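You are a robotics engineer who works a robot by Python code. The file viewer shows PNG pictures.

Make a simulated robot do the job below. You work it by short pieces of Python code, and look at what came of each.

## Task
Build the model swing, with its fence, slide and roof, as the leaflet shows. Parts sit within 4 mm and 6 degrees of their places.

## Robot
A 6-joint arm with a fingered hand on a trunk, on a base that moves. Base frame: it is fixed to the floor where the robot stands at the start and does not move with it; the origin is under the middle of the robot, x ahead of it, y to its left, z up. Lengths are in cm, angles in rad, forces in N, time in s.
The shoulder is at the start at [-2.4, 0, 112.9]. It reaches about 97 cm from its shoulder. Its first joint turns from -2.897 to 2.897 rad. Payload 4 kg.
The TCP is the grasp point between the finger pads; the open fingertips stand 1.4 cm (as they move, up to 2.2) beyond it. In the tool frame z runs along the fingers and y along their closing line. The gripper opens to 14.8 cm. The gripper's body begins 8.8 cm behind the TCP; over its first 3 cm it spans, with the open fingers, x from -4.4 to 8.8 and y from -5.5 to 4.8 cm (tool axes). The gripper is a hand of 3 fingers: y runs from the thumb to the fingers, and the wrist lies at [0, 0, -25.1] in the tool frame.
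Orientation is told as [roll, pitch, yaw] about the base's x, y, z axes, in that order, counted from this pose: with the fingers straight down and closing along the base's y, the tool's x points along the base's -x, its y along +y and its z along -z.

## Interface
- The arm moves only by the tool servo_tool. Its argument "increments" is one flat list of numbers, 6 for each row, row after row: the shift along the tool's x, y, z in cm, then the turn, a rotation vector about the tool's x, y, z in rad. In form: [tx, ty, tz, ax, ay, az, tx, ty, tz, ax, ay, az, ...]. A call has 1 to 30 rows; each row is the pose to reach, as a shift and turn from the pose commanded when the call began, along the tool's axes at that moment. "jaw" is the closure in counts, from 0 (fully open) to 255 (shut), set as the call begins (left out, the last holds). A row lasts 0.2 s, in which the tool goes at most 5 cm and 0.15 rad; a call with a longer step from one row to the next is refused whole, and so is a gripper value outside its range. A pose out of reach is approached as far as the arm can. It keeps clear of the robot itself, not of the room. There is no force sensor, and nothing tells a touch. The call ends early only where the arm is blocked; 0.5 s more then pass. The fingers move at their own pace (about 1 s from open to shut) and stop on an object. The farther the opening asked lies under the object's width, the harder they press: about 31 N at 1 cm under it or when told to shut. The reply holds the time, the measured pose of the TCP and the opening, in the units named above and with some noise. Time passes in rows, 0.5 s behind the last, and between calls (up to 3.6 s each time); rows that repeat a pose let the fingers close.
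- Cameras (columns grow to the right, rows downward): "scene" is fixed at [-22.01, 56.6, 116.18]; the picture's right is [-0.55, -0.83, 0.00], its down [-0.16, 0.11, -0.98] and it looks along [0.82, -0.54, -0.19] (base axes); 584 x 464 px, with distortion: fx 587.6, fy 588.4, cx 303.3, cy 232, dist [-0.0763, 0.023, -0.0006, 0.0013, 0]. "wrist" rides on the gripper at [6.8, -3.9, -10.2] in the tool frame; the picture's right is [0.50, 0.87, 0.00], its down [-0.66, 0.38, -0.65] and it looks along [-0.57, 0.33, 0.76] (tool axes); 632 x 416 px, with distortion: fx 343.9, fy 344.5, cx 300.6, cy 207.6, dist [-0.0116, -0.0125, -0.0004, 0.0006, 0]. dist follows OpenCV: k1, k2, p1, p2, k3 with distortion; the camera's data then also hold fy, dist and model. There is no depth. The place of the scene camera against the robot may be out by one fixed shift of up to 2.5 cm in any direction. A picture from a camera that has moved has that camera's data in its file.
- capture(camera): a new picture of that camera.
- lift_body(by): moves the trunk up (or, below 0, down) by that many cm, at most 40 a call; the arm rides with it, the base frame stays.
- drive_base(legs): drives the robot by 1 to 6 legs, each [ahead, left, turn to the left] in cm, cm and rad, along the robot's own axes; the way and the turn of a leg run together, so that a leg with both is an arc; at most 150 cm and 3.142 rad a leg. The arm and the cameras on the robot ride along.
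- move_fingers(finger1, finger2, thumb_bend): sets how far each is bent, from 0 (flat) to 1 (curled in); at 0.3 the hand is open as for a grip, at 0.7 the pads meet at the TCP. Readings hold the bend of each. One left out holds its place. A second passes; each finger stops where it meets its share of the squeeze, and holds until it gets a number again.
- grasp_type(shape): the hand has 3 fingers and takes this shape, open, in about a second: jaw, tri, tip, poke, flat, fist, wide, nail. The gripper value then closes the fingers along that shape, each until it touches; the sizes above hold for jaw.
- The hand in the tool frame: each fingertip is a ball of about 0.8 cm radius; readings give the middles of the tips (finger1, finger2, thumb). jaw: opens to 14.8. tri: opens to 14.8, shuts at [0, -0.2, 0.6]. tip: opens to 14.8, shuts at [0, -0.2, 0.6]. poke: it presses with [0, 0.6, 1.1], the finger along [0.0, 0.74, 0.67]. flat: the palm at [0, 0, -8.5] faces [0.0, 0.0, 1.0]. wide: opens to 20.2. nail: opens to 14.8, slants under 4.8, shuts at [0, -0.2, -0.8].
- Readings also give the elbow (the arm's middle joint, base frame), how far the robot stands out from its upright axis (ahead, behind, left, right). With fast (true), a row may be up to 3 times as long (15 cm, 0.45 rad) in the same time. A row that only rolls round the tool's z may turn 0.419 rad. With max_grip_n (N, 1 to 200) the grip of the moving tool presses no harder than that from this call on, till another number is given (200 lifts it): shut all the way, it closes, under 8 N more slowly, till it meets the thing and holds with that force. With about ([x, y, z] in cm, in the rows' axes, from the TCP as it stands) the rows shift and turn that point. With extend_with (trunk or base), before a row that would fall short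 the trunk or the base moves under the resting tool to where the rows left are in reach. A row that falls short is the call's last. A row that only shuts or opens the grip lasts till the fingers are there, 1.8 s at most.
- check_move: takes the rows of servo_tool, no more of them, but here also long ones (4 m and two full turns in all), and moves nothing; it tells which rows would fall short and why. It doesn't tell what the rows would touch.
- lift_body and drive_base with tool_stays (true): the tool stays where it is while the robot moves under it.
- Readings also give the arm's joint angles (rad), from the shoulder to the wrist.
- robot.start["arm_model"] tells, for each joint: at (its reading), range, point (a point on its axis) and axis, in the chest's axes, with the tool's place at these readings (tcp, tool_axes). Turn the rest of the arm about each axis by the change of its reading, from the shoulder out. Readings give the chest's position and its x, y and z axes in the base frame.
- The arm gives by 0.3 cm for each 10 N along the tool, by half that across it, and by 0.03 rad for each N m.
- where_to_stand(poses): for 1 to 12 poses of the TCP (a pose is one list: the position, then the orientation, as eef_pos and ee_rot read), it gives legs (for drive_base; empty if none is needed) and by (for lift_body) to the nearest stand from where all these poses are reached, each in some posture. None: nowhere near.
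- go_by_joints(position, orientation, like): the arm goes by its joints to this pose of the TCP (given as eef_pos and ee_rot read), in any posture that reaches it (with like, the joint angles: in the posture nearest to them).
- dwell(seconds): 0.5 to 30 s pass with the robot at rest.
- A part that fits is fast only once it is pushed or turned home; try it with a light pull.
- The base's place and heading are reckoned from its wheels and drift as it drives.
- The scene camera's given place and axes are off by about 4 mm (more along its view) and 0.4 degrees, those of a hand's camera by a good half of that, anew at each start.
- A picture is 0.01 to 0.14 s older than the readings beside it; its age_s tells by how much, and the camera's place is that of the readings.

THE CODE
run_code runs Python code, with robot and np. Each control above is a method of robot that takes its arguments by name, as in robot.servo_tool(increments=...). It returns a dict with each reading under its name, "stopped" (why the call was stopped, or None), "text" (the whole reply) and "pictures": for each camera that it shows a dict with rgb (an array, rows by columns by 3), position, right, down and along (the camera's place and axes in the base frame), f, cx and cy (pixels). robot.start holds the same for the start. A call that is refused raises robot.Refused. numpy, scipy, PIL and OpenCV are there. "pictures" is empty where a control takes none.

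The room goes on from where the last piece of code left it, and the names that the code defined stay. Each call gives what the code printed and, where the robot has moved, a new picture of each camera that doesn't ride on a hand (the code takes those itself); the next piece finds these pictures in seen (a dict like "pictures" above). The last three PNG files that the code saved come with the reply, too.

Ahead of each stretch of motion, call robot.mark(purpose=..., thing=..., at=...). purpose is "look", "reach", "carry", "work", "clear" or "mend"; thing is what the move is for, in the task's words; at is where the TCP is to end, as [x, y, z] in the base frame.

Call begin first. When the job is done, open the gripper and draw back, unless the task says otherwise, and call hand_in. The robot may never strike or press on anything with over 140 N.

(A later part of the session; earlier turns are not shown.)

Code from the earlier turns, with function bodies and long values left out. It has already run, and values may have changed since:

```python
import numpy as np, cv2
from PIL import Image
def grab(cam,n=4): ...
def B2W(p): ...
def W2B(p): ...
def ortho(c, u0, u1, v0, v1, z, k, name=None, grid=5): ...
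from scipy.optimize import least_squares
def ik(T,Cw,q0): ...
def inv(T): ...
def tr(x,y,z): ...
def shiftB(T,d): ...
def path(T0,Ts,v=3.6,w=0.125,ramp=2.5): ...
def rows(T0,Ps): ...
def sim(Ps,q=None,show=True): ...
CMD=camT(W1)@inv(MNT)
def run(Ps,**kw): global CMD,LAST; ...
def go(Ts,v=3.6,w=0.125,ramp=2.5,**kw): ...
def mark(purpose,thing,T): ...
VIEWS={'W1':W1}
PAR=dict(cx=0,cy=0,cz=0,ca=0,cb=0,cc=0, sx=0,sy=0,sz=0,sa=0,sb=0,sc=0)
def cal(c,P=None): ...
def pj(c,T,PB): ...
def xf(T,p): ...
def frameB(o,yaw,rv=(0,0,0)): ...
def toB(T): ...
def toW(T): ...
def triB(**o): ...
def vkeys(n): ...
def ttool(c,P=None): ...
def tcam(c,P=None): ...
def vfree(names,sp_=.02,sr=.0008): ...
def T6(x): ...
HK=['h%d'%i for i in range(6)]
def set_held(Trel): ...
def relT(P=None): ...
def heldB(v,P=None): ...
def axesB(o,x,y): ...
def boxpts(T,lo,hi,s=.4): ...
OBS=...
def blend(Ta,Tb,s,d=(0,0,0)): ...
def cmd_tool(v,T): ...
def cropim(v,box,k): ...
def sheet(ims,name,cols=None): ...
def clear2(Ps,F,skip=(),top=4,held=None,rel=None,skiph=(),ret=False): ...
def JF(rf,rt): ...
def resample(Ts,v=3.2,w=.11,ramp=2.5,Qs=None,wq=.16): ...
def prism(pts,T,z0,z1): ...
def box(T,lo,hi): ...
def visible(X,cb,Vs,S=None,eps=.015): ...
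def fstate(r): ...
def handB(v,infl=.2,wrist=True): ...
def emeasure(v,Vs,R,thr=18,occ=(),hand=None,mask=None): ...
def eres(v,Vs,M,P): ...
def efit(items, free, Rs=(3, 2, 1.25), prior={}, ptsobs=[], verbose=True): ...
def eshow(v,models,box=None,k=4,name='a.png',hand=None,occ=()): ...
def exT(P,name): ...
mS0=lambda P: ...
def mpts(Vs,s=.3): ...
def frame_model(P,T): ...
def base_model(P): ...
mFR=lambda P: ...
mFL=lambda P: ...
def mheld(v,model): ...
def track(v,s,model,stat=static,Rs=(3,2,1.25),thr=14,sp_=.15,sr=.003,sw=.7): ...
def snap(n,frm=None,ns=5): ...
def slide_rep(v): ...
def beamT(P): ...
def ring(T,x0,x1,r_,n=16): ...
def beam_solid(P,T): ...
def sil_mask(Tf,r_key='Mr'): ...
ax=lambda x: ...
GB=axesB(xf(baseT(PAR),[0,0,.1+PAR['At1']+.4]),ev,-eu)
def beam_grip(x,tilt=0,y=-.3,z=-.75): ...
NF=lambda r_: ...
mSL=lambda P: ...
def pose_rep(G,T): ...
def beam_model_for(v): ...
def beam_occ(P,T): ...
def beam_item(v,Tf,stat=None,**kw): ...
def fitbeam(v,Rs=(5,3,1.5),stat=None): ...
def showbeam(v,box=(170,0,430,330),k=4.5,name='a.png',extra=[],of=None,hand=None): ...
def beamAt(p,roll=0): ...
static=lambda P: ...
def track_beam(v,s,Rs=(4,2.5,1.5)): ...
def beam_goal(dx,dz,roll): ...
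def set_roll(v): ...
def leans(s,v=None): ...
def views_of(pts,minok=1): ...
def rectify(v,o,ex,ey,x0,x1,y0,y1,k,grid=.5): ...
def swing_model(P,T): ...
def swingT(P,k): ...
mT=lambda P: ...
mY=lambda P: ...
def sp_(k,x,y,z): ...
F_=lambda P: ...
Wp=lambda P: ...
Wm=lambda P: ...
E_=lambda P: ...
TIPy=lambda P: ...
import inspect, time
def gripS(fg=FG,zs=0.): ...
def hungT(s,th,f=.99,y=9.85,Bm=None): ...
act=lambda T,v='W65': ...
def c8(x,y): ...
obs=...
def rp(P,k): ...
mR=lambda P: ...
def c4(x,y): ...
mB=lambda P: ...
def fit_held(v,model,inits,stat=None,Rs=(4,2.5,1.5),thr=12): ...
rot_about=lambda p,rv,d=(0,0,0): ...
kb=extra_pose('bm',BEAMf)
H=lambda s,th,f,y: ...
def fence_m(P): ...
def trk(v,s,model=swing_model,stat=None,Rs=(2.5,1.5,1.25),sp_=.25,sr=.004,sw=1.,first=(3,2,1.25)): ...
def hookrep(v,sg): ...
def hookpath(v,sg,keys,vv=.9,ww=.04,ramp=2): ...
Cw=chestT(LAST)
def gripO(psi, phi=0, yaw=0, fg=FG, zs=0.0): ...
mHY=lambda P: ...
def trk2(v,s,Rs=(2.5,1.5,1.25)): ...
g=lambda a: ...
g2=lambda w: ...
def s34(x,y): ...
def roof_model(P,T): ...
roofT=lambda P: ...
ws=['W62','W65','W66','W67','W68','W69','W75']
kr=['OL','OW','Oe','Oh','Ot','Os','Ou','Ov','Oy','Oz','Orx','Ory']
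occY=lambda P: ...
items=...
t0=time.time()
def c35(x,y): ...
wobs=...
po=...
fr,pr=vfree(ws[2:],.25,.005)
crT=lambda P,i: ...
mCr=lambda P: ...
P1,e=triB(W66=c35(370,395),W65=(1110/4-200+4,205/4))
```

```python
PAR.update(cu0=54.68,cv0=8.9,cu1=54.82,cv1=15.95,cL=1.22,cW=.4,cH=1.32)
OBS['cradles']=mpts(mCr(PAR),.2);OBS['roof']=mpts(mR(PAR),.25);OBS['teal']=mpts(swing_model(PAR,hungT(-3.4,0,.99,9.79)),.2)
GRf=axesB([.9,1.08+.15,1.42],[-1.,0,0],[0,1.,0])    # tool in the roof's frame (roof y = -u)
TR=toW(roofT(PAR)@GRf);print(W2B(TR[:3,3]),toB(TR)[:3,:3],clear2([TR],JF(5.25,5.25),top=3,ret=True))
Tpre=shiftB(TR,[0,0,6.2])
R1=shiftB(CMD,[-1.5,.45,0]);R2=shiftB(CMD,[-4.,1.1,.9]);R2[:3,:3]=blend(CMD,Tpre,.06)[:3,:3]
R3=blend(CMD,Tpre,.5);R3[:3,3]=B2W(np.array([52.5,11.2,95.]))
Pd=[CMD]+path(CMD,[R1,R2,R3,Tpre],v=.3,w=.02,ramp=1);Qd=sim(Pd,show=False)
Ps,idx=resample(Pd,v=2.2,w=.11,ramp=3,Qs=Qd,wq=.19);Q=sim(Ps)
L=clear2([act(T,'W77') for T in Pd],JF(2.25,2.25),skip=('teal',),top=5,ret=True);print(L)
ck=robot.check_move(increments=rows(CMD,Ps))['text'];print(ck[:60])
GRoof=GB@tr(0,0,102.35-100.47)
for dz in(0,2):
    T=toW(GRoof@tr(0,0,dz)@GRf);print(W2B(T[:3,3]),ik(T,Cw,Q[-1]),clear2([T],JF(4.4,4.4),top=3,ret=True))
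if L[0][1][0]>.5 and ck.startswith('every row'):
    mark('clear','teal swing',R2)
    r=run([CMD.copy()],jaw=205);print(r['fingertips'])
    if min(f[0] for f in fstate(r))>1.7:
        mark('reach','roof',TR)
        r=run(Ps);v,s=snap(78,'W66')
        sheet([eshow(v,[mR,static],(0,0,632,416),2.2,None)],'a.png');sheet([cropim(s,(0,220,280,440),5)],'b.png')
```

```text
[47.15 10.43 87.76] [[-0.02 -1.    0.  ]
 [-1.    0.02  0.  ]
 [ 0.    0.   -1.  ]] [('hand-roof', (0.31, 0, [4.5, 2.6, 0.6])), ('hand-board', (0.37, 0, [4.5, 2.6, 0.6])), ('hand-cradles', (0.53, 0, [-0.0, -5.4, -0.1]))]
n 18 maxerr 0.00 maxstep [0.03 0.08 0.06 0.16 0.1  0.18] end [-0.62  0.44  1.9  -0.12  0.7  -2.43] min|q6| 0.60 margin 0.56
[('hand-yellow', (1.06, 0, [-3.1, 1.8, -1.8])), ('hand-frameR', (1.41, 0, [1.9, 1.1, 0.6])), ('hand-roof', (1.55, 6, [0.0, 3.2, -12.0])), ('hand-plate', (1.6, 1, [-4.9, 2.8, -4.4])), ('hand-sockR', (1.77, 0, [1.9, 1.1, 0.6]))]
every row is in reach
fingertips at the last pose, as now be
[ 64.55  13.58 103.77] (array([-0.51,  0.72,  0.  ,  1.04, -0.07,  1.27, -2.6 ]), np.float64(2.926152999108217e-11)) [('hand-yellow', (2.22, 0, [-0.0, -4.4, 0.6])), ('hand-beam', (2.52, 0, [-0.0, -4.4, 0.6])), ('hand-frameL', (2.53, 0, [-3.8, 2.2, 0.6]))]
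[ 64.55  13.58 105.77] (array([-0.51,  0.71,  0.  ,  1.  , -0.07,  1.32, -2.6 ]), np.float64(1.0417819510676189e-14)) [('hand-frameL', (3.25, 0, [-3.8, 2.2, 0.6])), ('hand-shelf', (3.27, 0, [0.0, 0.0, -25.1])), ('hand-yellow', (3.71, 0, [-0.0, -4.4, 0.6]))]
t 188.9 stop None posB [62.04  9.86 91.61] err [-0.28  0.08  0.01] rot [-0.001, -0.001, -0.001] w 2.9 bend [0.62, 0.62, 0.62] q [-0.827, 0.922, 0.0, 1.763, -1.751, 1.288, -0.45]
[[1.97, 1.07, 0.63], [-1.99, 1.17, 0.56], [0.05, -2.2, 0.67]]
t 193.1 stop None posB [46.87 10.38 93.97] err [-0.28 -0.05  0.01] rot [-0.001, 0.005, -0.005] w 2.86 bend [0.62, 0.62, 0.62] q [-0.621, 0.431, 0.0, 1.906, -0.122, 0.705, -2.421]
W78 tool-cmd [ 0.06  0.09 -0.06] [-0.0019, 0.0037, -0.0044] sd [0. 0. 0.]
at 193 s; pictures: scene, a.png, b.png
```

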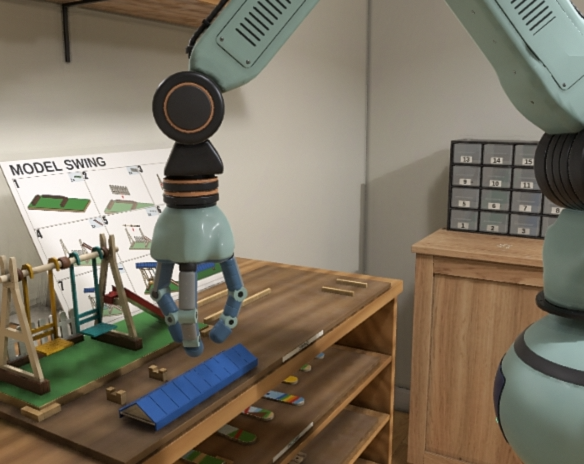

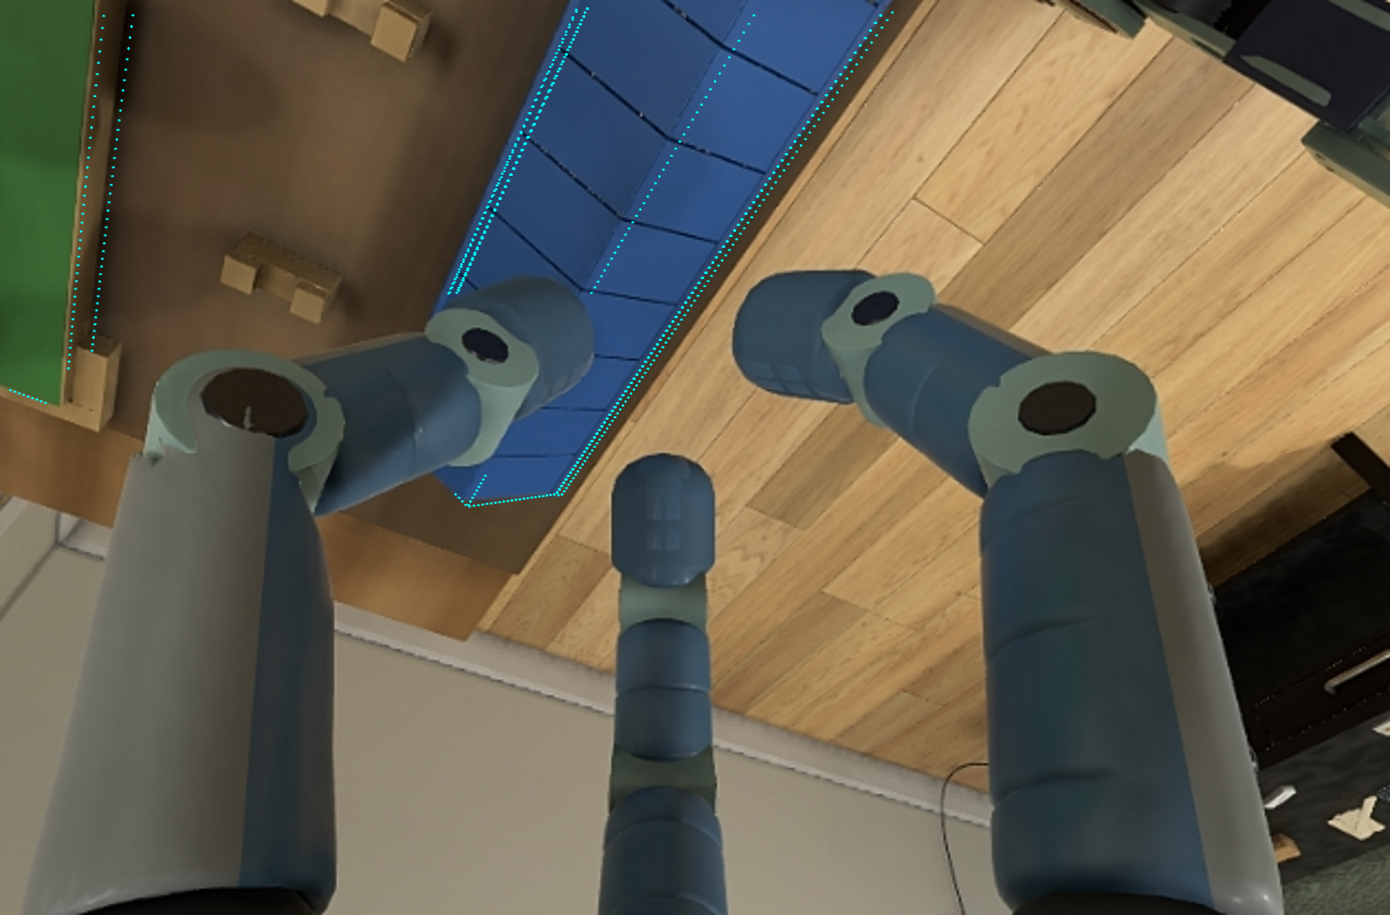

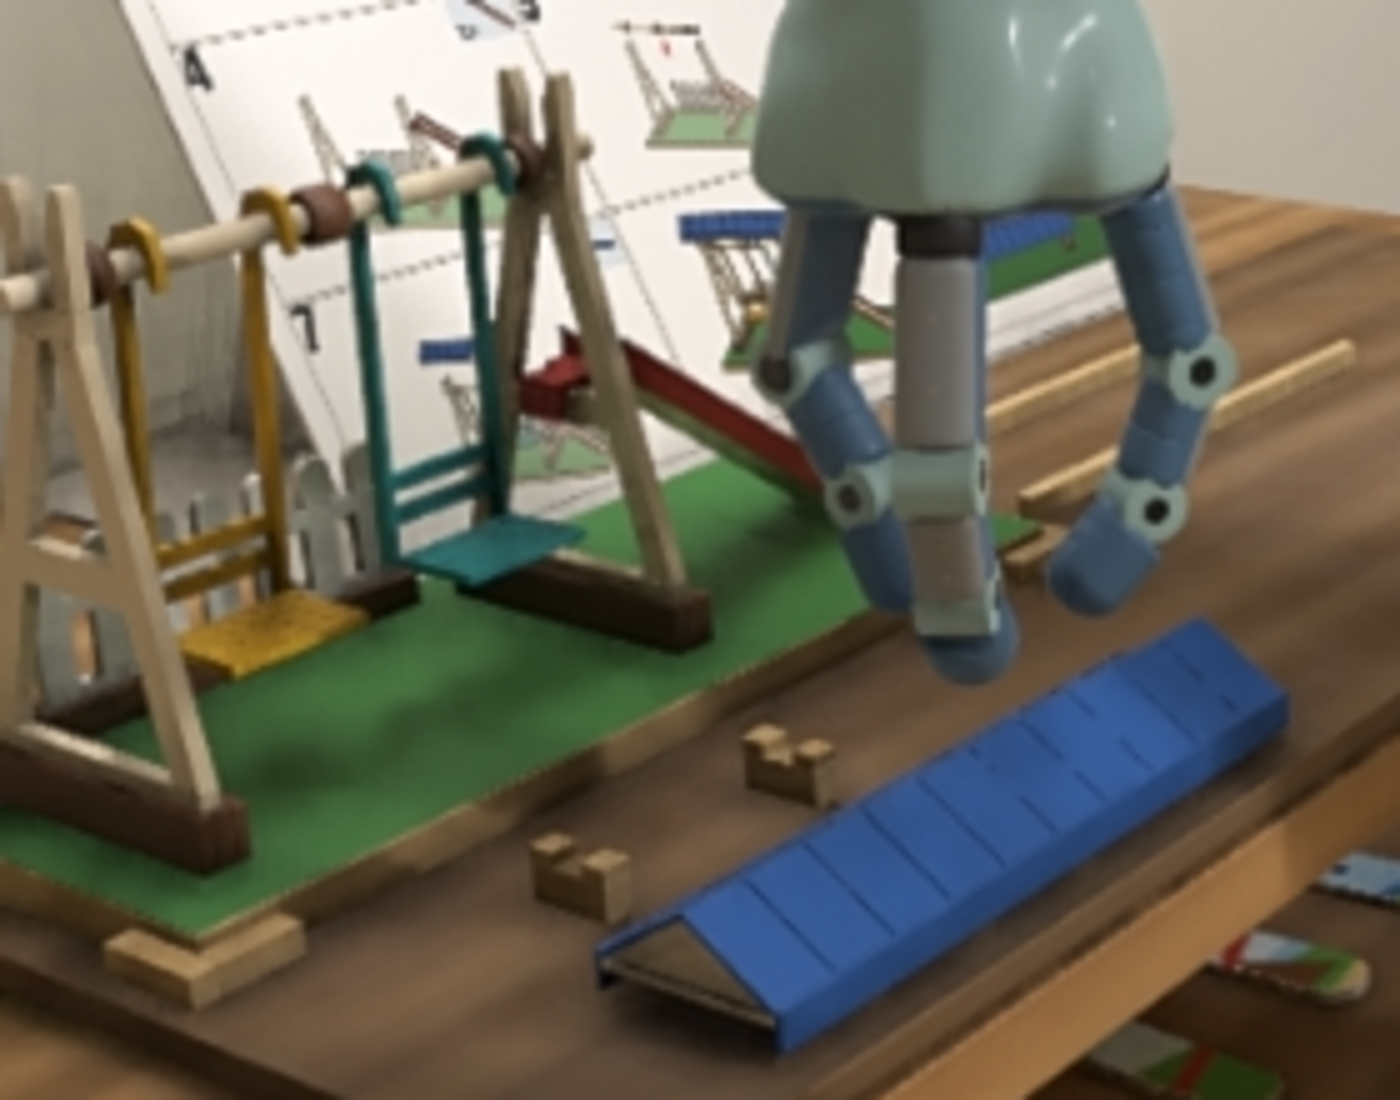

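```python
from scipy.ndimage import map_coordinates,gaussian_filter
def seam_pt(P,k,t):
    W=P['OW']/2-P['Ot'];return np.c_[k*P['OL']/10,t*W,P['Oh']+(P['Oe2']-P['Oh'])*np.abs(t)]
PAR['Oe2']=PAR['Oe']
def seam_meas(v,T,R=4):
    c=VIEWS[v];Tc=tcam(c);k,t=[a.ravel() for a in np.meshgrid(np.arange(-4,5),np.r_[np.linspace(-.92,-.08,12),np.linspace(.08,.92,12)])]
    X=xf(T,seam_pt(PAR,k,t));X2=xf(T,seam_pt(PAR,k,t*1.02));z=(B2W(X)-Tc[:3,3])@Tc[:3,2];uv=pj(c,Tc,X);tg=pj(c,Tc,X2)-uv;tg/=np.linalg.norm(tg,axis=1)[:,None]+1e-9;n=np.c_[-tg[:,1],tg[:,0]]
    ok=(z>3)&(uv[:,0]>6)&(uv[:,0]<625)&(uv[:,1]>6)&(uv[:,1]<409);ok&=visible(X,W2B(Tc[:3,3]),[],handB(v,.15))
    B=gaussian_filter(c['rgb'][...,2].astype(float),.6);Rd=c['rgb'][...,0].astype(float);ss=np.arange(-R-2,R+2.01,.25);out=[]
    for i in np.where(ok)[0]:
        p=uv[i]+ss[:,None,None]*n[i]+np.array([-1.,0,1])[None,:,None]*tg[i];pr_=map_coordinates(B,[p[...,1],p[...,0]],order=1).mean(1);rd=map_coordinates(Rd,[p[...,1],p[...,0]],order=1).mean(1)
        j=8+pr_[8:-8].argmin();dep=min(pr_[j-8],pr_[j+8])-pr_[j]
        if dep>12 and 8<j<len(ss)-9 and pr_[j-8]>1.7*rd[j-8] and pr_[j+8]>1.7*rd[j+8]:
            w=np.clip(min(pr_[j-8],pr_[j+8])-pr_[j-6:j+7],0,None);out.append(np.r_[k[i],t[i],uv[i]+n[i]*(w@ss[j-6:j+7])/w.sum(),n[i]])
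    return np.array(out).reshape(-1,6)
def efit2(items,seams,free,Rs=(3,2,1.25),prior={},verbose=True):
    for R in Rs:
        Ms=[emeasure(v,m(PAR),R,o.get('thr',18),o['occ'](PAR) if 'occ' in o else (),o.get('hand'),o.get('mask')) for v,m,o in items];Ss=[seam_meas(v,Tf(PAR),R+1.5) for v,Tf in seams]
        def sres(P): return [1.5*((pj(VIEWS[v],tcam(VIEWS[v],P),xf(Tf(P),seam_pt(P,S[:,0],S[:,1])))-S[:,2:4])*S[:,4:]).sum(1) for (v,Tf),S in zip(seams,Ss) if len(S)]
        def f(x):
            P=dict(PAR);P.update(zip(free,x));r=[o.get('w',1)*eres(v,m(P),M,P) for (v,m,o),M in zip(items,Ms) if len(M)]
            return np.concatenate(r+sres(P)+[np.array([(P[k]-m)/s for k,(m,s) in prior.items()])])
        sol=least_squares(f,[PAR[k] for k in free],loss='cauchy',f_scale=max(.4,R/3),x_scale='jac',max_nfev=15);PAR.update(zip(free,map(float,sol.x)))
    if verbose: print([(v,len(M),round(float(np.median(np.abs(eres(v,m(PAR),M,PAR)))),2) if len(M) else None) for (v,m,o),M in zip(items,Ms)],'seams',[(len(x),round(float(np.median(np.abs(x))/1.5),2)) for x in sres(PAR)])
PAR.update(hTs=-3.4,hTth=0.,hTy=9.79)
mHT=lambda P:swing_model(P,hungT(P['hTs'],P['hTth'],.99,P['hTy']))
best=[]
for t0 in(-2,-1,0,1,2):
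    PAR.update(hTs=-3.4,hTth=t0,hTy=9.79);Ms=efit([(s,mHT,dict(thr=12,occ=lambda P:static(P)+mB(P)+mHY(P)))],['hTs','hTth','hTy'],Rs=(2,1.25),verbose=False)
    e=np.abs(eres(s,mHT(PAR),Ms[0],PAR));best.append((int((e<.5).sum()),[round(PAR[k],2) for k in('hTs','hTth','hTy')]))
print(best);PAR.update(zip(('hTs','hTth','hTy'),max(best)[1]))
fr,pr=vfree([v],.25,.005)
efit([(v,static,dict(thr=14)),(v,mR,dict(thr=12)),(v,mCr,dict(thr=14))],fr,Rs=(7,4,2),prior=pr);print(np.round([PAR[k] for k in fr],3).tolist())
ws2=['W66','W67','W68','W75','W78'];fr,pr=vfree(ws2,.25,.005)
kr2=['OL','OW','Oe','Oe2','Oh','Ot','Ou','Ov','Oy','Oz'];pr.update({k:(PAR[k],.1 if k!='Oy' else .01) for k in kr2})
it=[(w,mR,dict(thr=12,**({'occ':mY} if w in('W62','W65','W66','W67') else {}))) for w in ws2+['W62','W65']]+[(w,static,dict(thr=14,w=.7,occ=(mY if w in('W66','W67') else (lambda P:[])))) for w in ws2]+[('S72',mR,dict(thr=10,w=1.)),('S78',mR,dict(thr=10,w=1.))]
efit2(it,[(w,roofT) for w in ws2],kr2+fr,Rs=(2,1.5,1.25),prior=pr);print({k:round(PAR[k],3) for k in kr2},np.round([PAR[k] for k in vkeys(v)],3).tolist())
pose_rep(GRf@tr(0,0,-6.2),inv(roofT(PAR))@toB(ttool(VIEWS[v])))
sheet([eshow(v,[mR,static,mCr],(0,0,430,250),3,None)],'a.png');sheet([eshow(s,[mHT,mHY],(10,235,130,365),6,None,occ=static(PAR)+mB(PAR)),eshow(s,[mR],(110,335,270,440),6,None)],'b.png')
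```

```text
[(160, [-3.22, 1.38, 9.75]), (165, [-3.22, 1.25, 9.76]), (258, [-3.6, 1.41, 9.77]), (258, [-3.6, 1.44, 9.77]), (263, [-3.6, 1.47, 9.76])]
[('W78', 78, 0.47), ('W78', 306, 0.15), ('W78', 175, 0.6)]
[0.102, 0.631, 0.505, 0.035, -0.007, 0.001]
[('W66', 495, 0.19), ('W67', 282, 0.44), ('W68', 510, 0.21), ('W75', 187, 0.18), ('W78', 413, 0.1), ('W62', 169, 0.14), ('W65', 217, 0.14), ('W66', 1987, 0.23), ('W67', 1016, 0.21), ('W68', 1287, 0.23), ('W75', 1084, 0.31), ('W78', 82, 0.26), ('S72', 817, 0.62), ('S78', 815, 0.53)] seams [(142, 0.11), (107, 0.09), (156, 0.13), (54, 0.12), (84, 1.08)]
{'OL': 18.996, 'OW': 5.428, 'Oe': 0.943, 'Oe2': 1.03, 'Oh': 2.622, 'Ot': 0.163, 'Ou': 48.351, 'Ov': 9.472, 'Oy': 1.55, 'Oz': 86.345} [0.021, 0.564, 0.42, 0.031, 0.0, 0.0]
offset [0.06 0.34 0.37] rot [ 1.7  0.2 -0.2]
at 193 s; pictures: a.png, b.png
```

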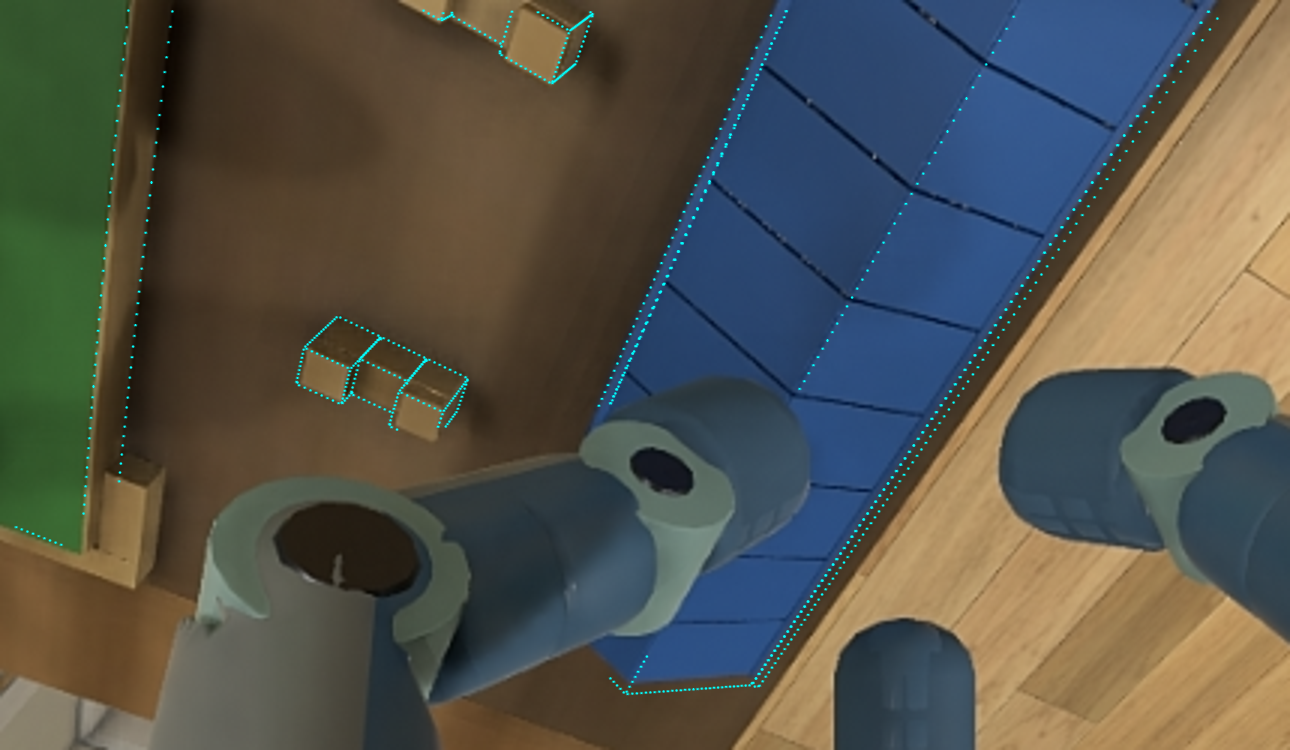

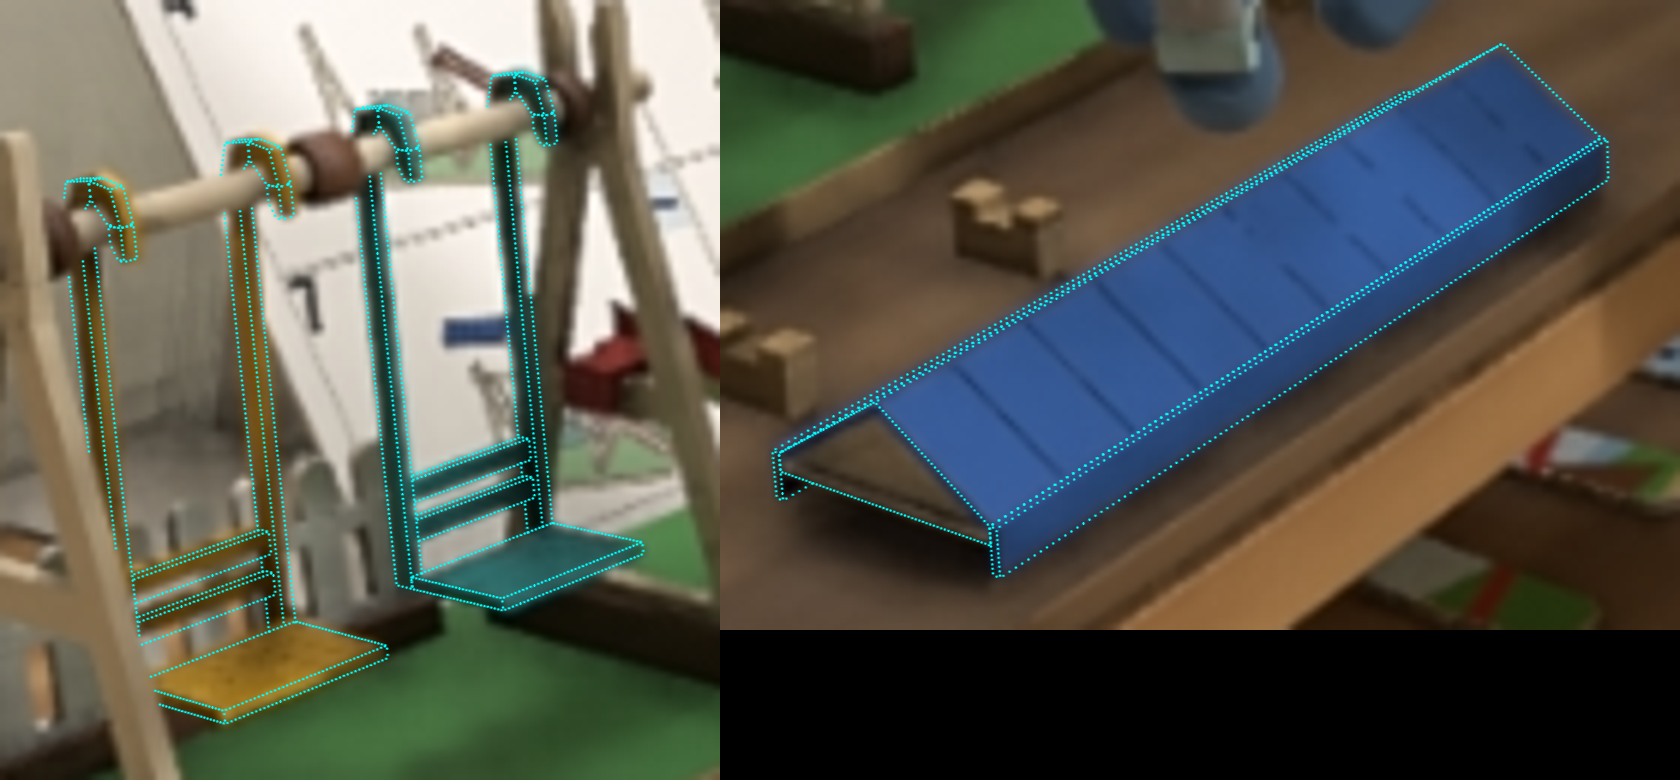

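```python
kv=vkeys(v);res=[]
for d0 in([0,0,0],[.15,0,0],[-.15,0,0],[0,.2,0],[0,-.2,0],[0,0,.2],[0,0,-.2]):
    PAR.update(zip(kv,d0+[0,0,0]));fr,pr=vfree([v],.25,.001)
    efit2([(v,mR,dict(thr=12)),(v,static,dict(thr=14)),(v,mCr,dict(thr=14,w=.5))],[(v,roofT)],fr,Rs=(3,2,1.25),prior=pr);print(np.round([PAR[k] for k in kv],3).tolist())
sheet([eshow(v,[mR,static,mCr],(0,0,430,250),3,None)],'a.png')
```

```text
[('W78', 565, 0.14), ('W78', 82, 0.17), ('W78', 165, 0.52)] seams [(104, 0.13)]
[0.155, -0.001, -0.079, -0.003, 0.001, -0.001]
[('W78', 565, 0.14), ('W78', 82, 0.17), ('W78', 165, 0.52)] seams [(104, 0.13)]
[0.155, -0.001, -0.079, -0.003, 0.001, -0.001]
[('W78', 489, 0.13), ('W78', 72, 0.27), ('W78', 141, 0.34)] seams [(84, 1.13)]
[0.049, 0.525, 0.42, 0.028, -0.005, 0.001]
[('W78', 441, 0.19), ('W78', 76, 0.44), ('W78', 86, 1.05)] seams [(102, 0.47)]
[0.275, 0.782, 0.257, 0.034, -0.013, 0.002]
[('W78', 325, 0.09), ('W78', 9, 0.31), ('W78', 90, 0.26)] seams [(99, 0.46)]
[0.21, -0.281, -0.096, -0.01, -0.004, 0.001]
[('W78', 565, 0.14), ('W78', 83, 0.18), ('W78', 164, 0.52)] seams [(104, 0.13)]
[0.156, -0.001, -0.079, -0.003, 0.001, -0.001]
[('W78', 491, 0.14), ('W78', 66, 0.41), ('W78', 170, 0.46)] seams [(100, 1.11)]
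[0.197, 0.475, 0.418, 0.025, -0.012, 0.003]
at 193 s; pictures: a.png
```

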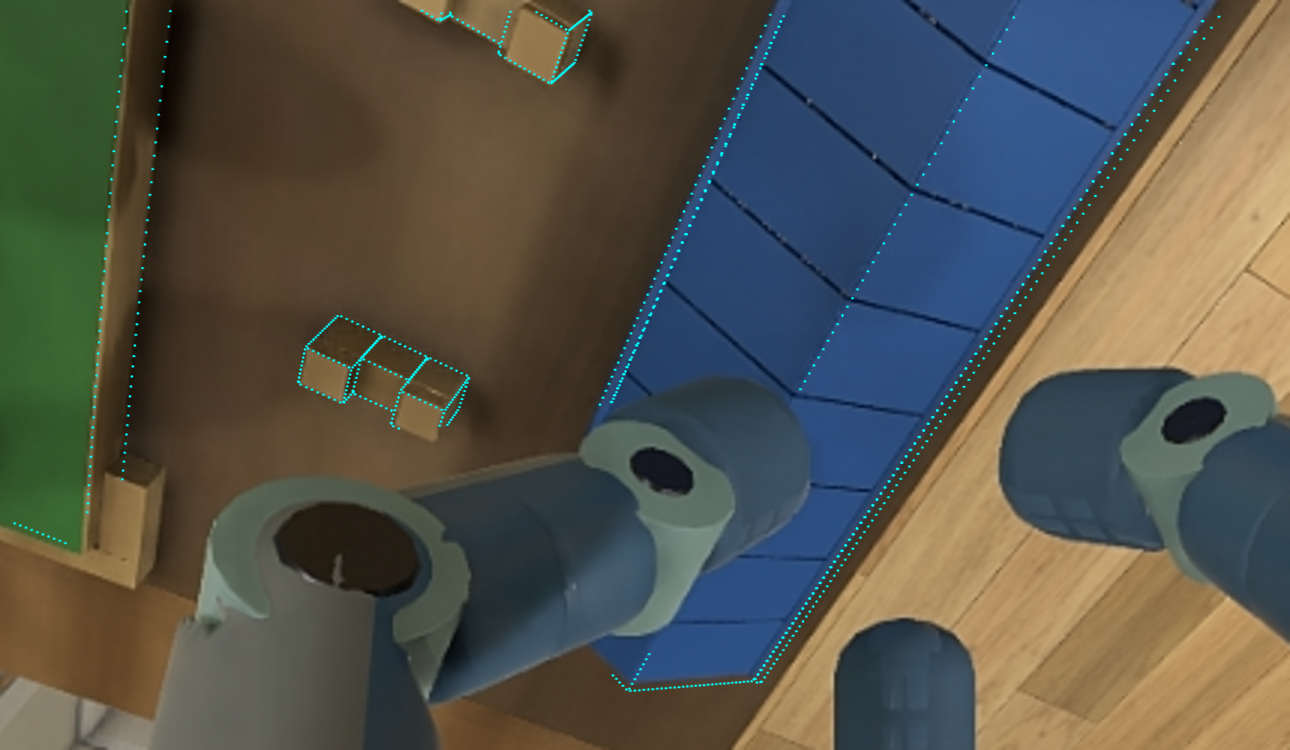

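```python
PAR.update(zip(kv,[0.155,-0.001,-0.079,-0.003,0.001,-0.001]))
fr,pr=vfree(ws2,.25,.002);pr.update({k:(PAR[k],.1 if k!='Oy' else .01) for k in kr2})
efit2(it,[(w,roofT) for w in ws2],kr2+fr,Rs=(1.5,1.25),prior=pr);print({k:round(PAR[k],3) for k in kr2},np.round([PAR[k] for k in vkeys(v)],3).tolist())
pose_rep(GRf@tr(0,0,-6.2),inv(roofT(PAR))@toB(ttool(VIEWS[v])))
sc=grab('scene',16);sc['name']='S78';VIEWS['S78']=sc
mHY=lambda P:swing_model(P,hungT(P['hYs'],P['hYth'],.99,P['hYy'],exT(P,'bm')))
mHT=lambda P:swing_model(P,hungT(P['hTs'],P['hTth'],.99,P['hTy'],exT(P,'bm')))
kh=['hYs','hYth','hYy','hTs','hTth','hTy']
efit([(s,mHY,dict(thr=12,occ=lambda P:static(P)+mB(P))),(s,mHT,dict(thr=12,occ=lambda P:static(P)+mB(P)+mHY(P))),beam_item(s,lambda P:exT(P,'bm'),lambda P:static(P)+mHY(P)+mHT(P))],kh+kb,Rs=(1.5,1.25),prior={k:(0,.05 if i<3 else .005) for i,k in enumerate(kb)})
print({k:round(PAR[k],2) for k in kh+kb})
sheet([eshow(s,[mHT,mHY,mB],(10,235,125,290),12,None,occ=static(PAR)),cropim(s,(10,235,125,290),12)],'a.png',1)
sheet([cropim('S77',(50,235,125,280),16),cropim('S78',(50,235,125,280),16)],'b.png',1)
```

```text
[('W66', 484, 0.18), ('W67', 297, 0.5), ('W68', 498, 0.2), ('W75', 187, 0.2), ('W78', 573, 0.13), ('W62', 171, 0.14), ('W65', 217, 0.16), ('W66', 1975, 0.23), ('W67', 1022, 0.22), ('W68', 1288, 0.23), ('W75', 1087, 0.31), ('W78', 83, 0.14), ('S72', 802, 0.62), ('S78', 806, 0.51)] seams [(142, 0.11), (107, 0.08), (157, 0.13), (54, 0.14), (104, 0.1)]
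{'OL': 19.003, 'OW': 5.426, 'Oe': 0.942, 'Oe2': 1.028, 'Oh': 2.615, 'Ot': 0.165, 'Ou': 48.352, 'Ov': 9.472, 'Oy': 1.551, 'Oz': 86.346} [0.163, -0.006, -0.078, -0.004, 0.001, -0.001]
offset [ 0.2   0.11 -0.13] rot [-0.3  0.3 -0.2]
[('S78', 297, 0.21), ('S78', 322, 0.22), ('S78', 199, 0.18)]
{'hYs': 3.32, 'hYth': -1.14, 'hYy': 9.8, 'hTs': -3.52, 'hTth': 1.19, 'hTy': 9.78, 'bm_0': -0.0, 'bm_1': 0.09, 'bm_2': 0.03, 'bm_3': -0.0, 'bm_4': 0.0, 'bm_5': -0.0}
at 193 s; pictures: a.png, b.png
```

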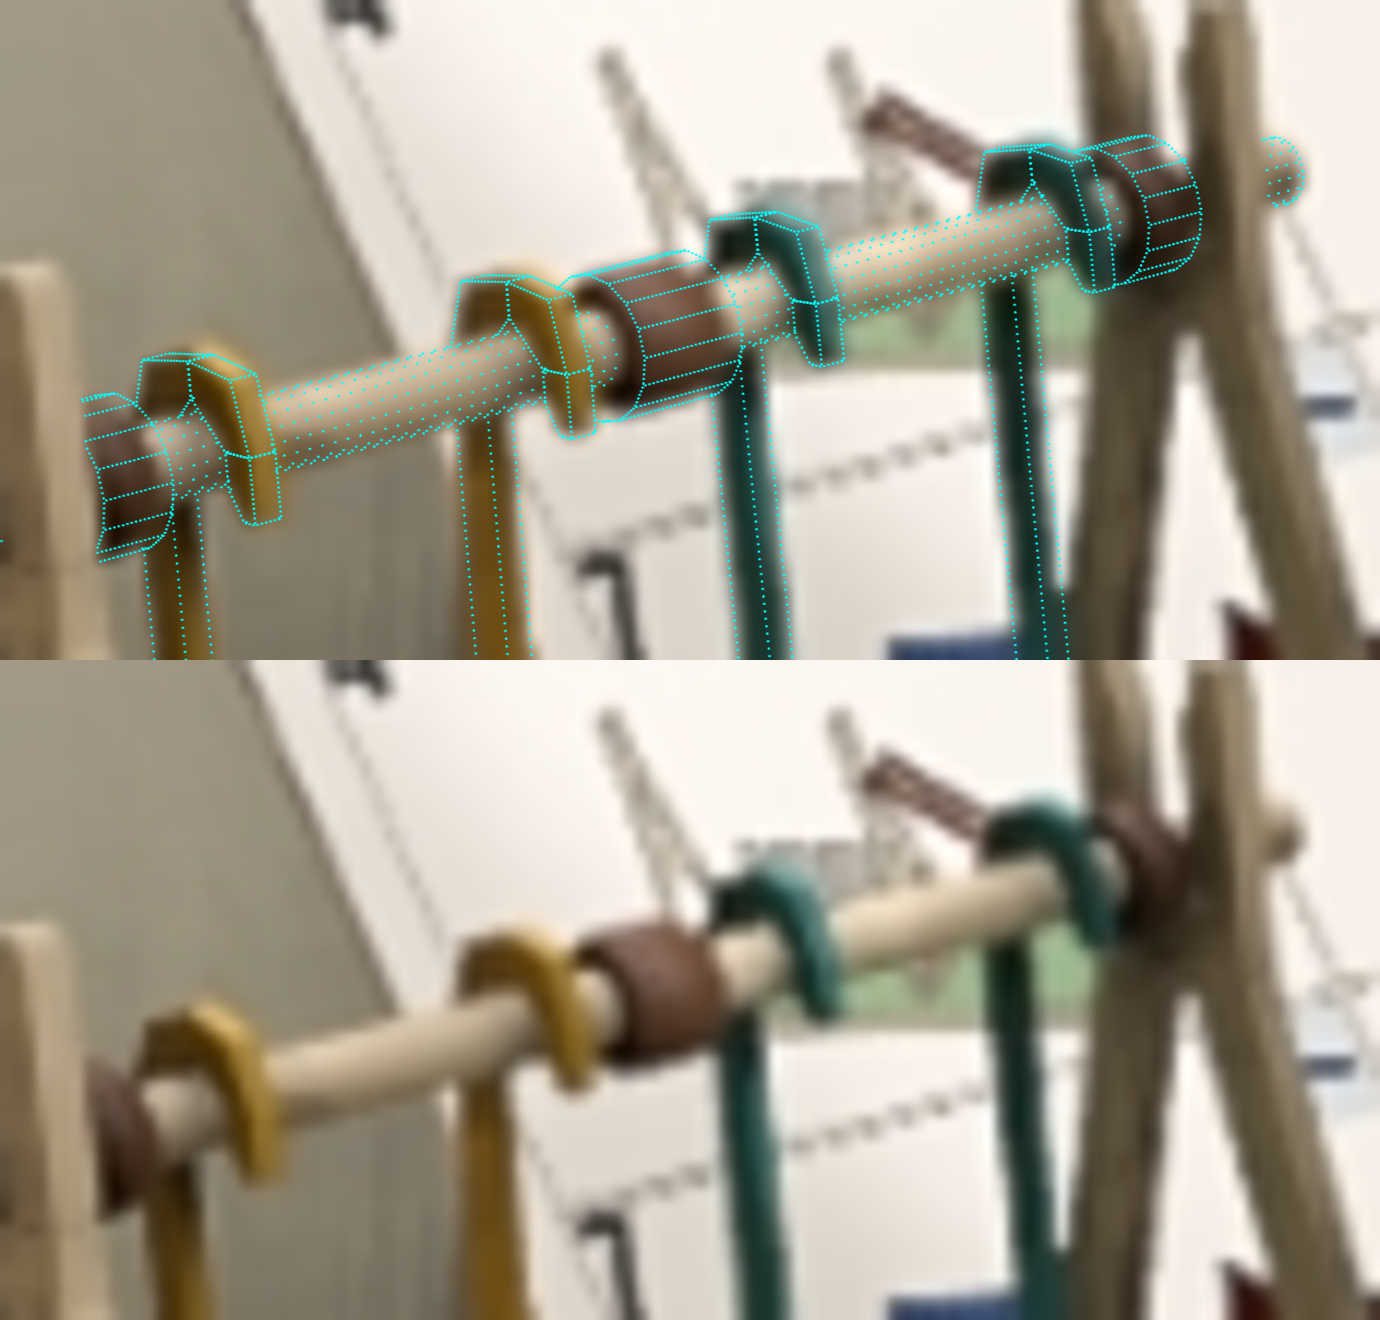

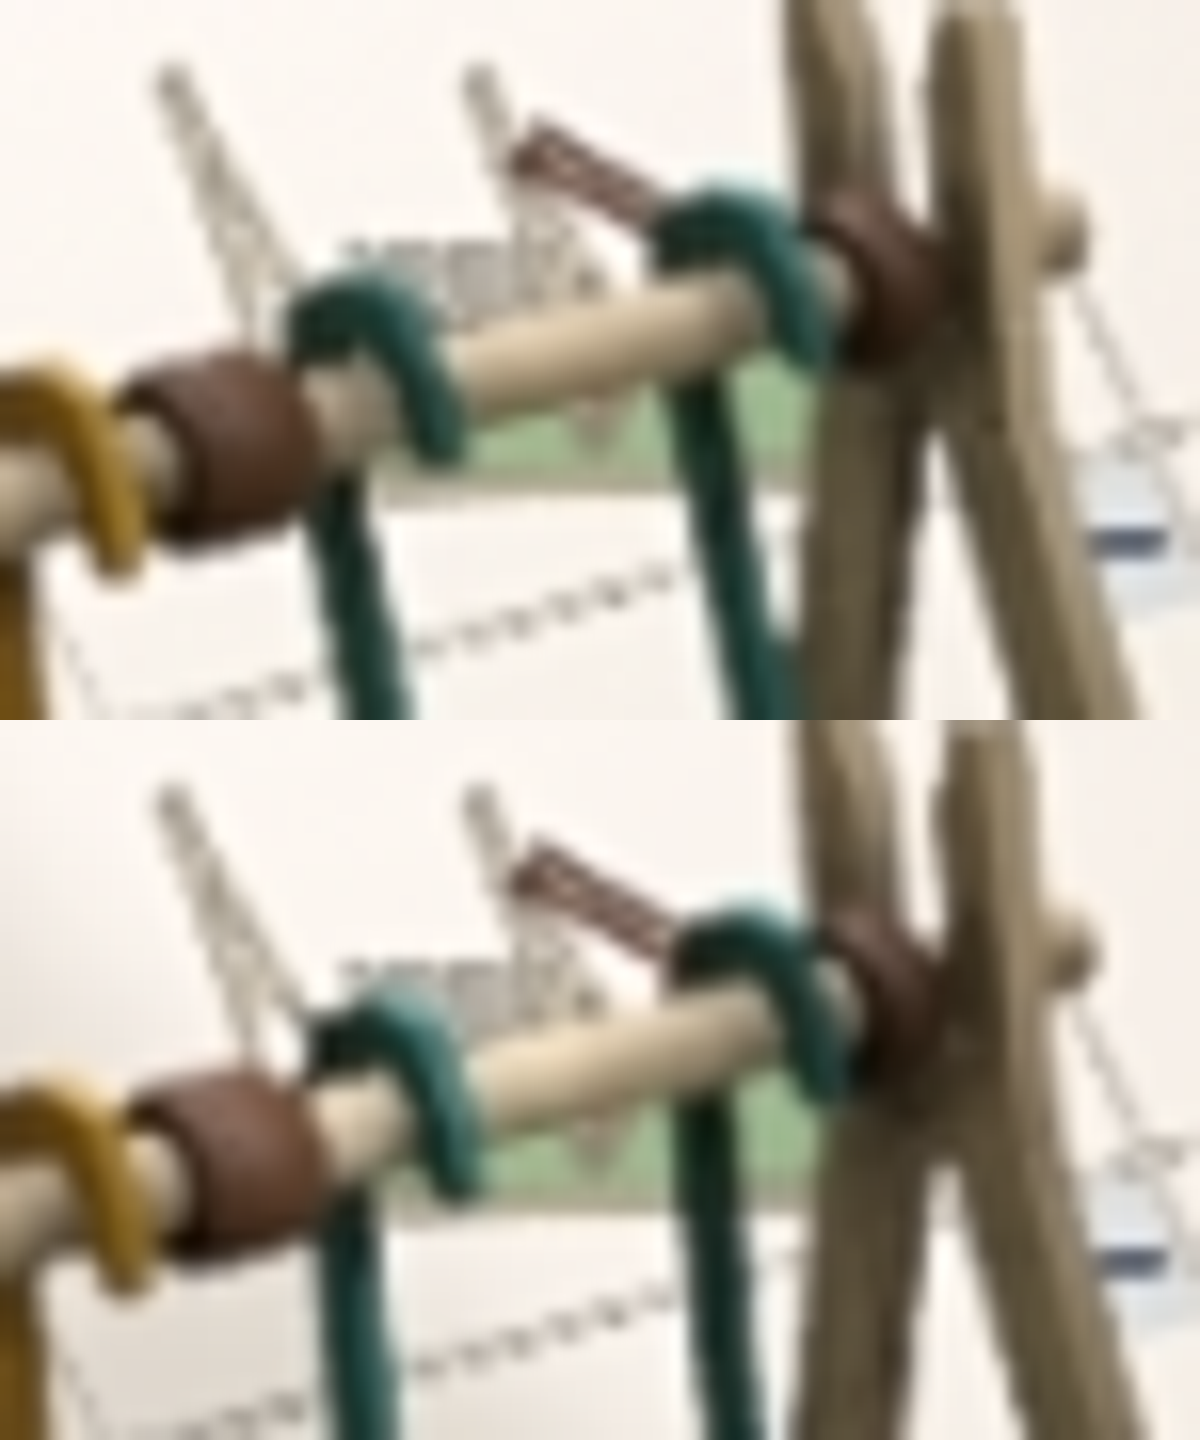

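```python
OBS['roof']=mpts(mR(PAR),.25)
GRf=axesB([.9,1.08+.15,1.36],[-1.,0,0],[0,1.,0]);TR=toW(roofT(PAR)@GRf)
Tc=shiftB(cmd_tool(v,TR),[-.15,0,0]);print(W2B(TR[:3,3]),W2B(Tc[:3,3]))
Ps=path(CMD,[shiftB(Tc,[0,0,2.]),Tc],v=1.1,w=.05,ramp=2.5);sim(Ps)
r=run(Ps,jaw=102);print(r['fingertips'])
v,s=snap(79,'W78');fr,pr=vfree([v],.25,.001)
efit2([(v,mR,dict(thr=12)),(v,static,dict(thr=14))],[(v,roofT)],fr,Rs=(3,2,1.25),prior=pr);print(np.round([PAR[k] for k in fr],3).tolist())
Dm=inv(roofT(PAR))@toB(ttool(VIEWS[v]));pose_rep(GRf,Dm);print(xf(Dm,np.array(r['fingertips'])))
sheet([eshow(v,[mR,static,mCr],(0,0,632,416),2.2,None)],'a.png');sheet([eshow(s,[mR],(110,320,270,440),8,None,hand=v)],'b.png')
```

```text
[47.14 10.4  87.71] [47.15 10.66 87.57]
n 9 maxerr 0.00 maxstep [0.   0.02 0.01 0.01 0.02 0.  ] end [-0.61  0.56  1.91 -0.14  0.56 -2.4 ] min|q6| 0.56 margin 0.58
t 195.4 stop None posB [46.95 10.67 87.64] err [-0.2   0.01  0.07] rot [0.0, 0.004, 0.001] w 8.85 bend [0.46, 0.46, 0.46] q [-0.614, 0.559, 0.0, 1.92, -0.148, 0.559, -2.384]
[[4.47, 2.5, 0.61], [-4.49, 2.56, 0.6], [-0.04, -5.27, 0.62]]
W79 tool-cmd [ 0.15  0.06 -0.03] [-0.0012, 0.0059, 0.0007] sd [0. 0. 0.]
[('W79', 832, 0.25), ('W79', 0, None)] seams [(153, 0.15)]
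[0.144, 0.011, -0.064, 0.0, -0.004, -0.0]
offset [0.   0.07 0.04] rot [ 0.3 -0.1  0.3]
[[-3.56  3.82  0.69]
 [ 5.4   3.83  0.72]
 [ 0.91 -3.97  0.72]]
at 195 s; pictures: scene, a.png, b.png
```

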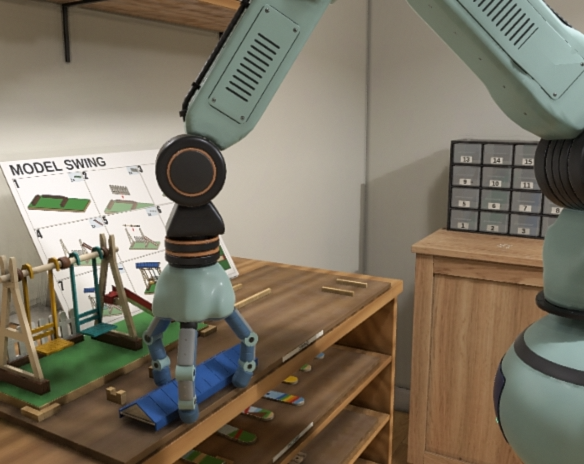

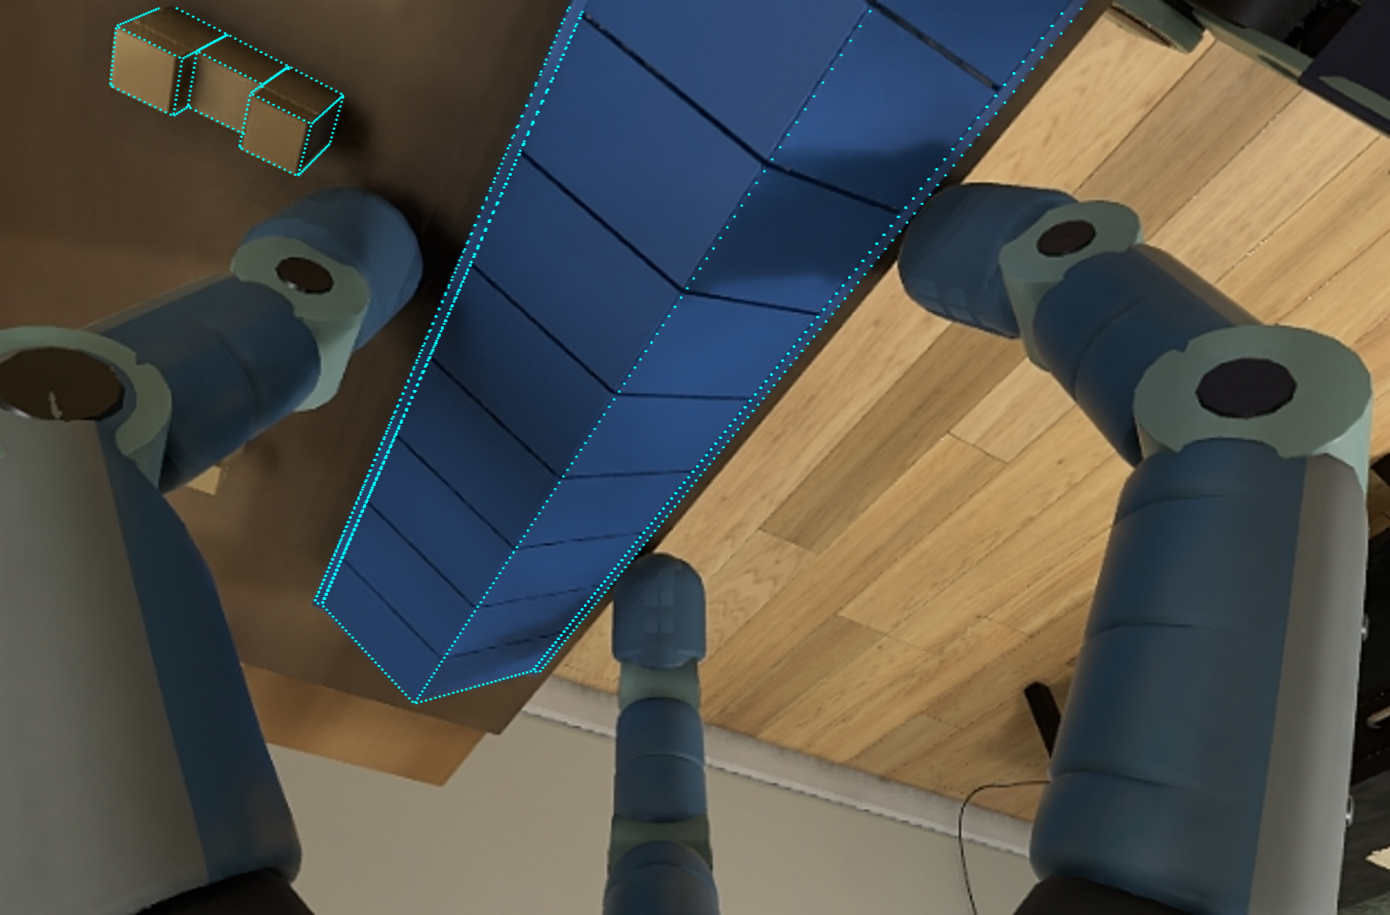

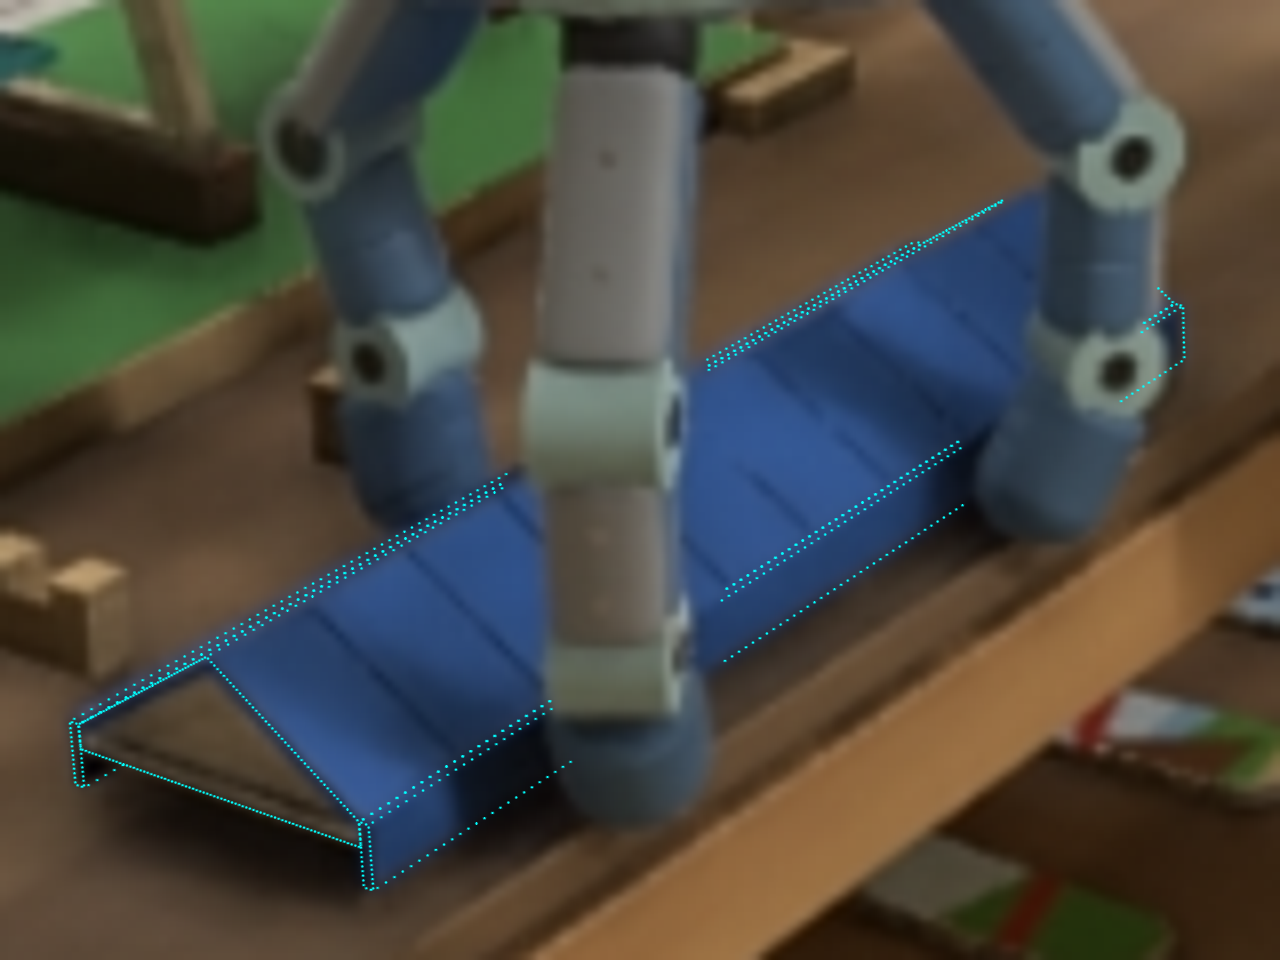

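```python
r=run([CMD.copy()]*2,jaw=255,max_grip_n=8);print(r['fingertips'])
mark('carry','roof',toW(GRoof@GRf))
if 4.3<r['width']<8:
    r=go(shiftB(CMD,[0,0,3.]),v=1.2,ramp=2);print(r['fingertips'])
v,s=snap(80,'W79')
set_held(inv(toB(ttool(VIEWS['W79'])))@roofT(PAR))
mh=mheld(v,roof_model);hT=lambda v:(lambda P:heldB(v,P))
efit2([(v,mh,dict(thr=12))],[(v,hT(v))],HK,Rs=(6,3,2,1.25));set_held(relT());pose_rep(GRf,inv(relT()));print(xf(inv(relT()),np.array(r['fingertips'])))
sheet([eshow(v,[mh],(0,0,632,416),2.2,None)],'a.png');sheet([eshow(s,[mh],(110,300,270,440),8,None,hand=v)],'b.png')
```

```text
t 196.7 stop None posB [46.92 10.68 87.66] err [-0.23  0.03  0.09] rot [0.0, 0.004, 0.001] w 7.4 bend [0.5, 0.51, 0.49] q [-0.614, 0.557, 0.0, 1.922, -0.147, 0.559, -2.388]
[[3.97, 2.28, 0.59], [-3.62, 2.11, 0.55], [0.0, -4.61, 0.65]]
t 198.0 stop None posB [46.86 10.56 90.48] err [-0.29 -0.1  -0.09] rot [0.0, 0.003, 0.001] w 6.53 bend [0.55, 0.56, 0.5] q [-0.618, 0.497, 0.0, 1.922, -0.138, 0.618, -2.395]
[[3.15, 1.8, 0.56], [-2.9, 1.84, 0.52], [-0.03, -4.37, 0.66]]
W80 tool-cmd [ 0.11 -0.03  0.04] [0.0016, 0.0041, 0.002] sd [0. 0. 0.]
[('W80', 552, 0.24)] seams [(108, 2.07)]
offset [-0.21  0.1   0.37] rot [ 0.4 -0.2 -0.4]
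[[-2.05  3.1   0.4 ]
 [ 4.    3.18  0.46]
 [ 1.17 -3.05  0.36]]
at 198 s; pictures: scene, a.png, b.png
```

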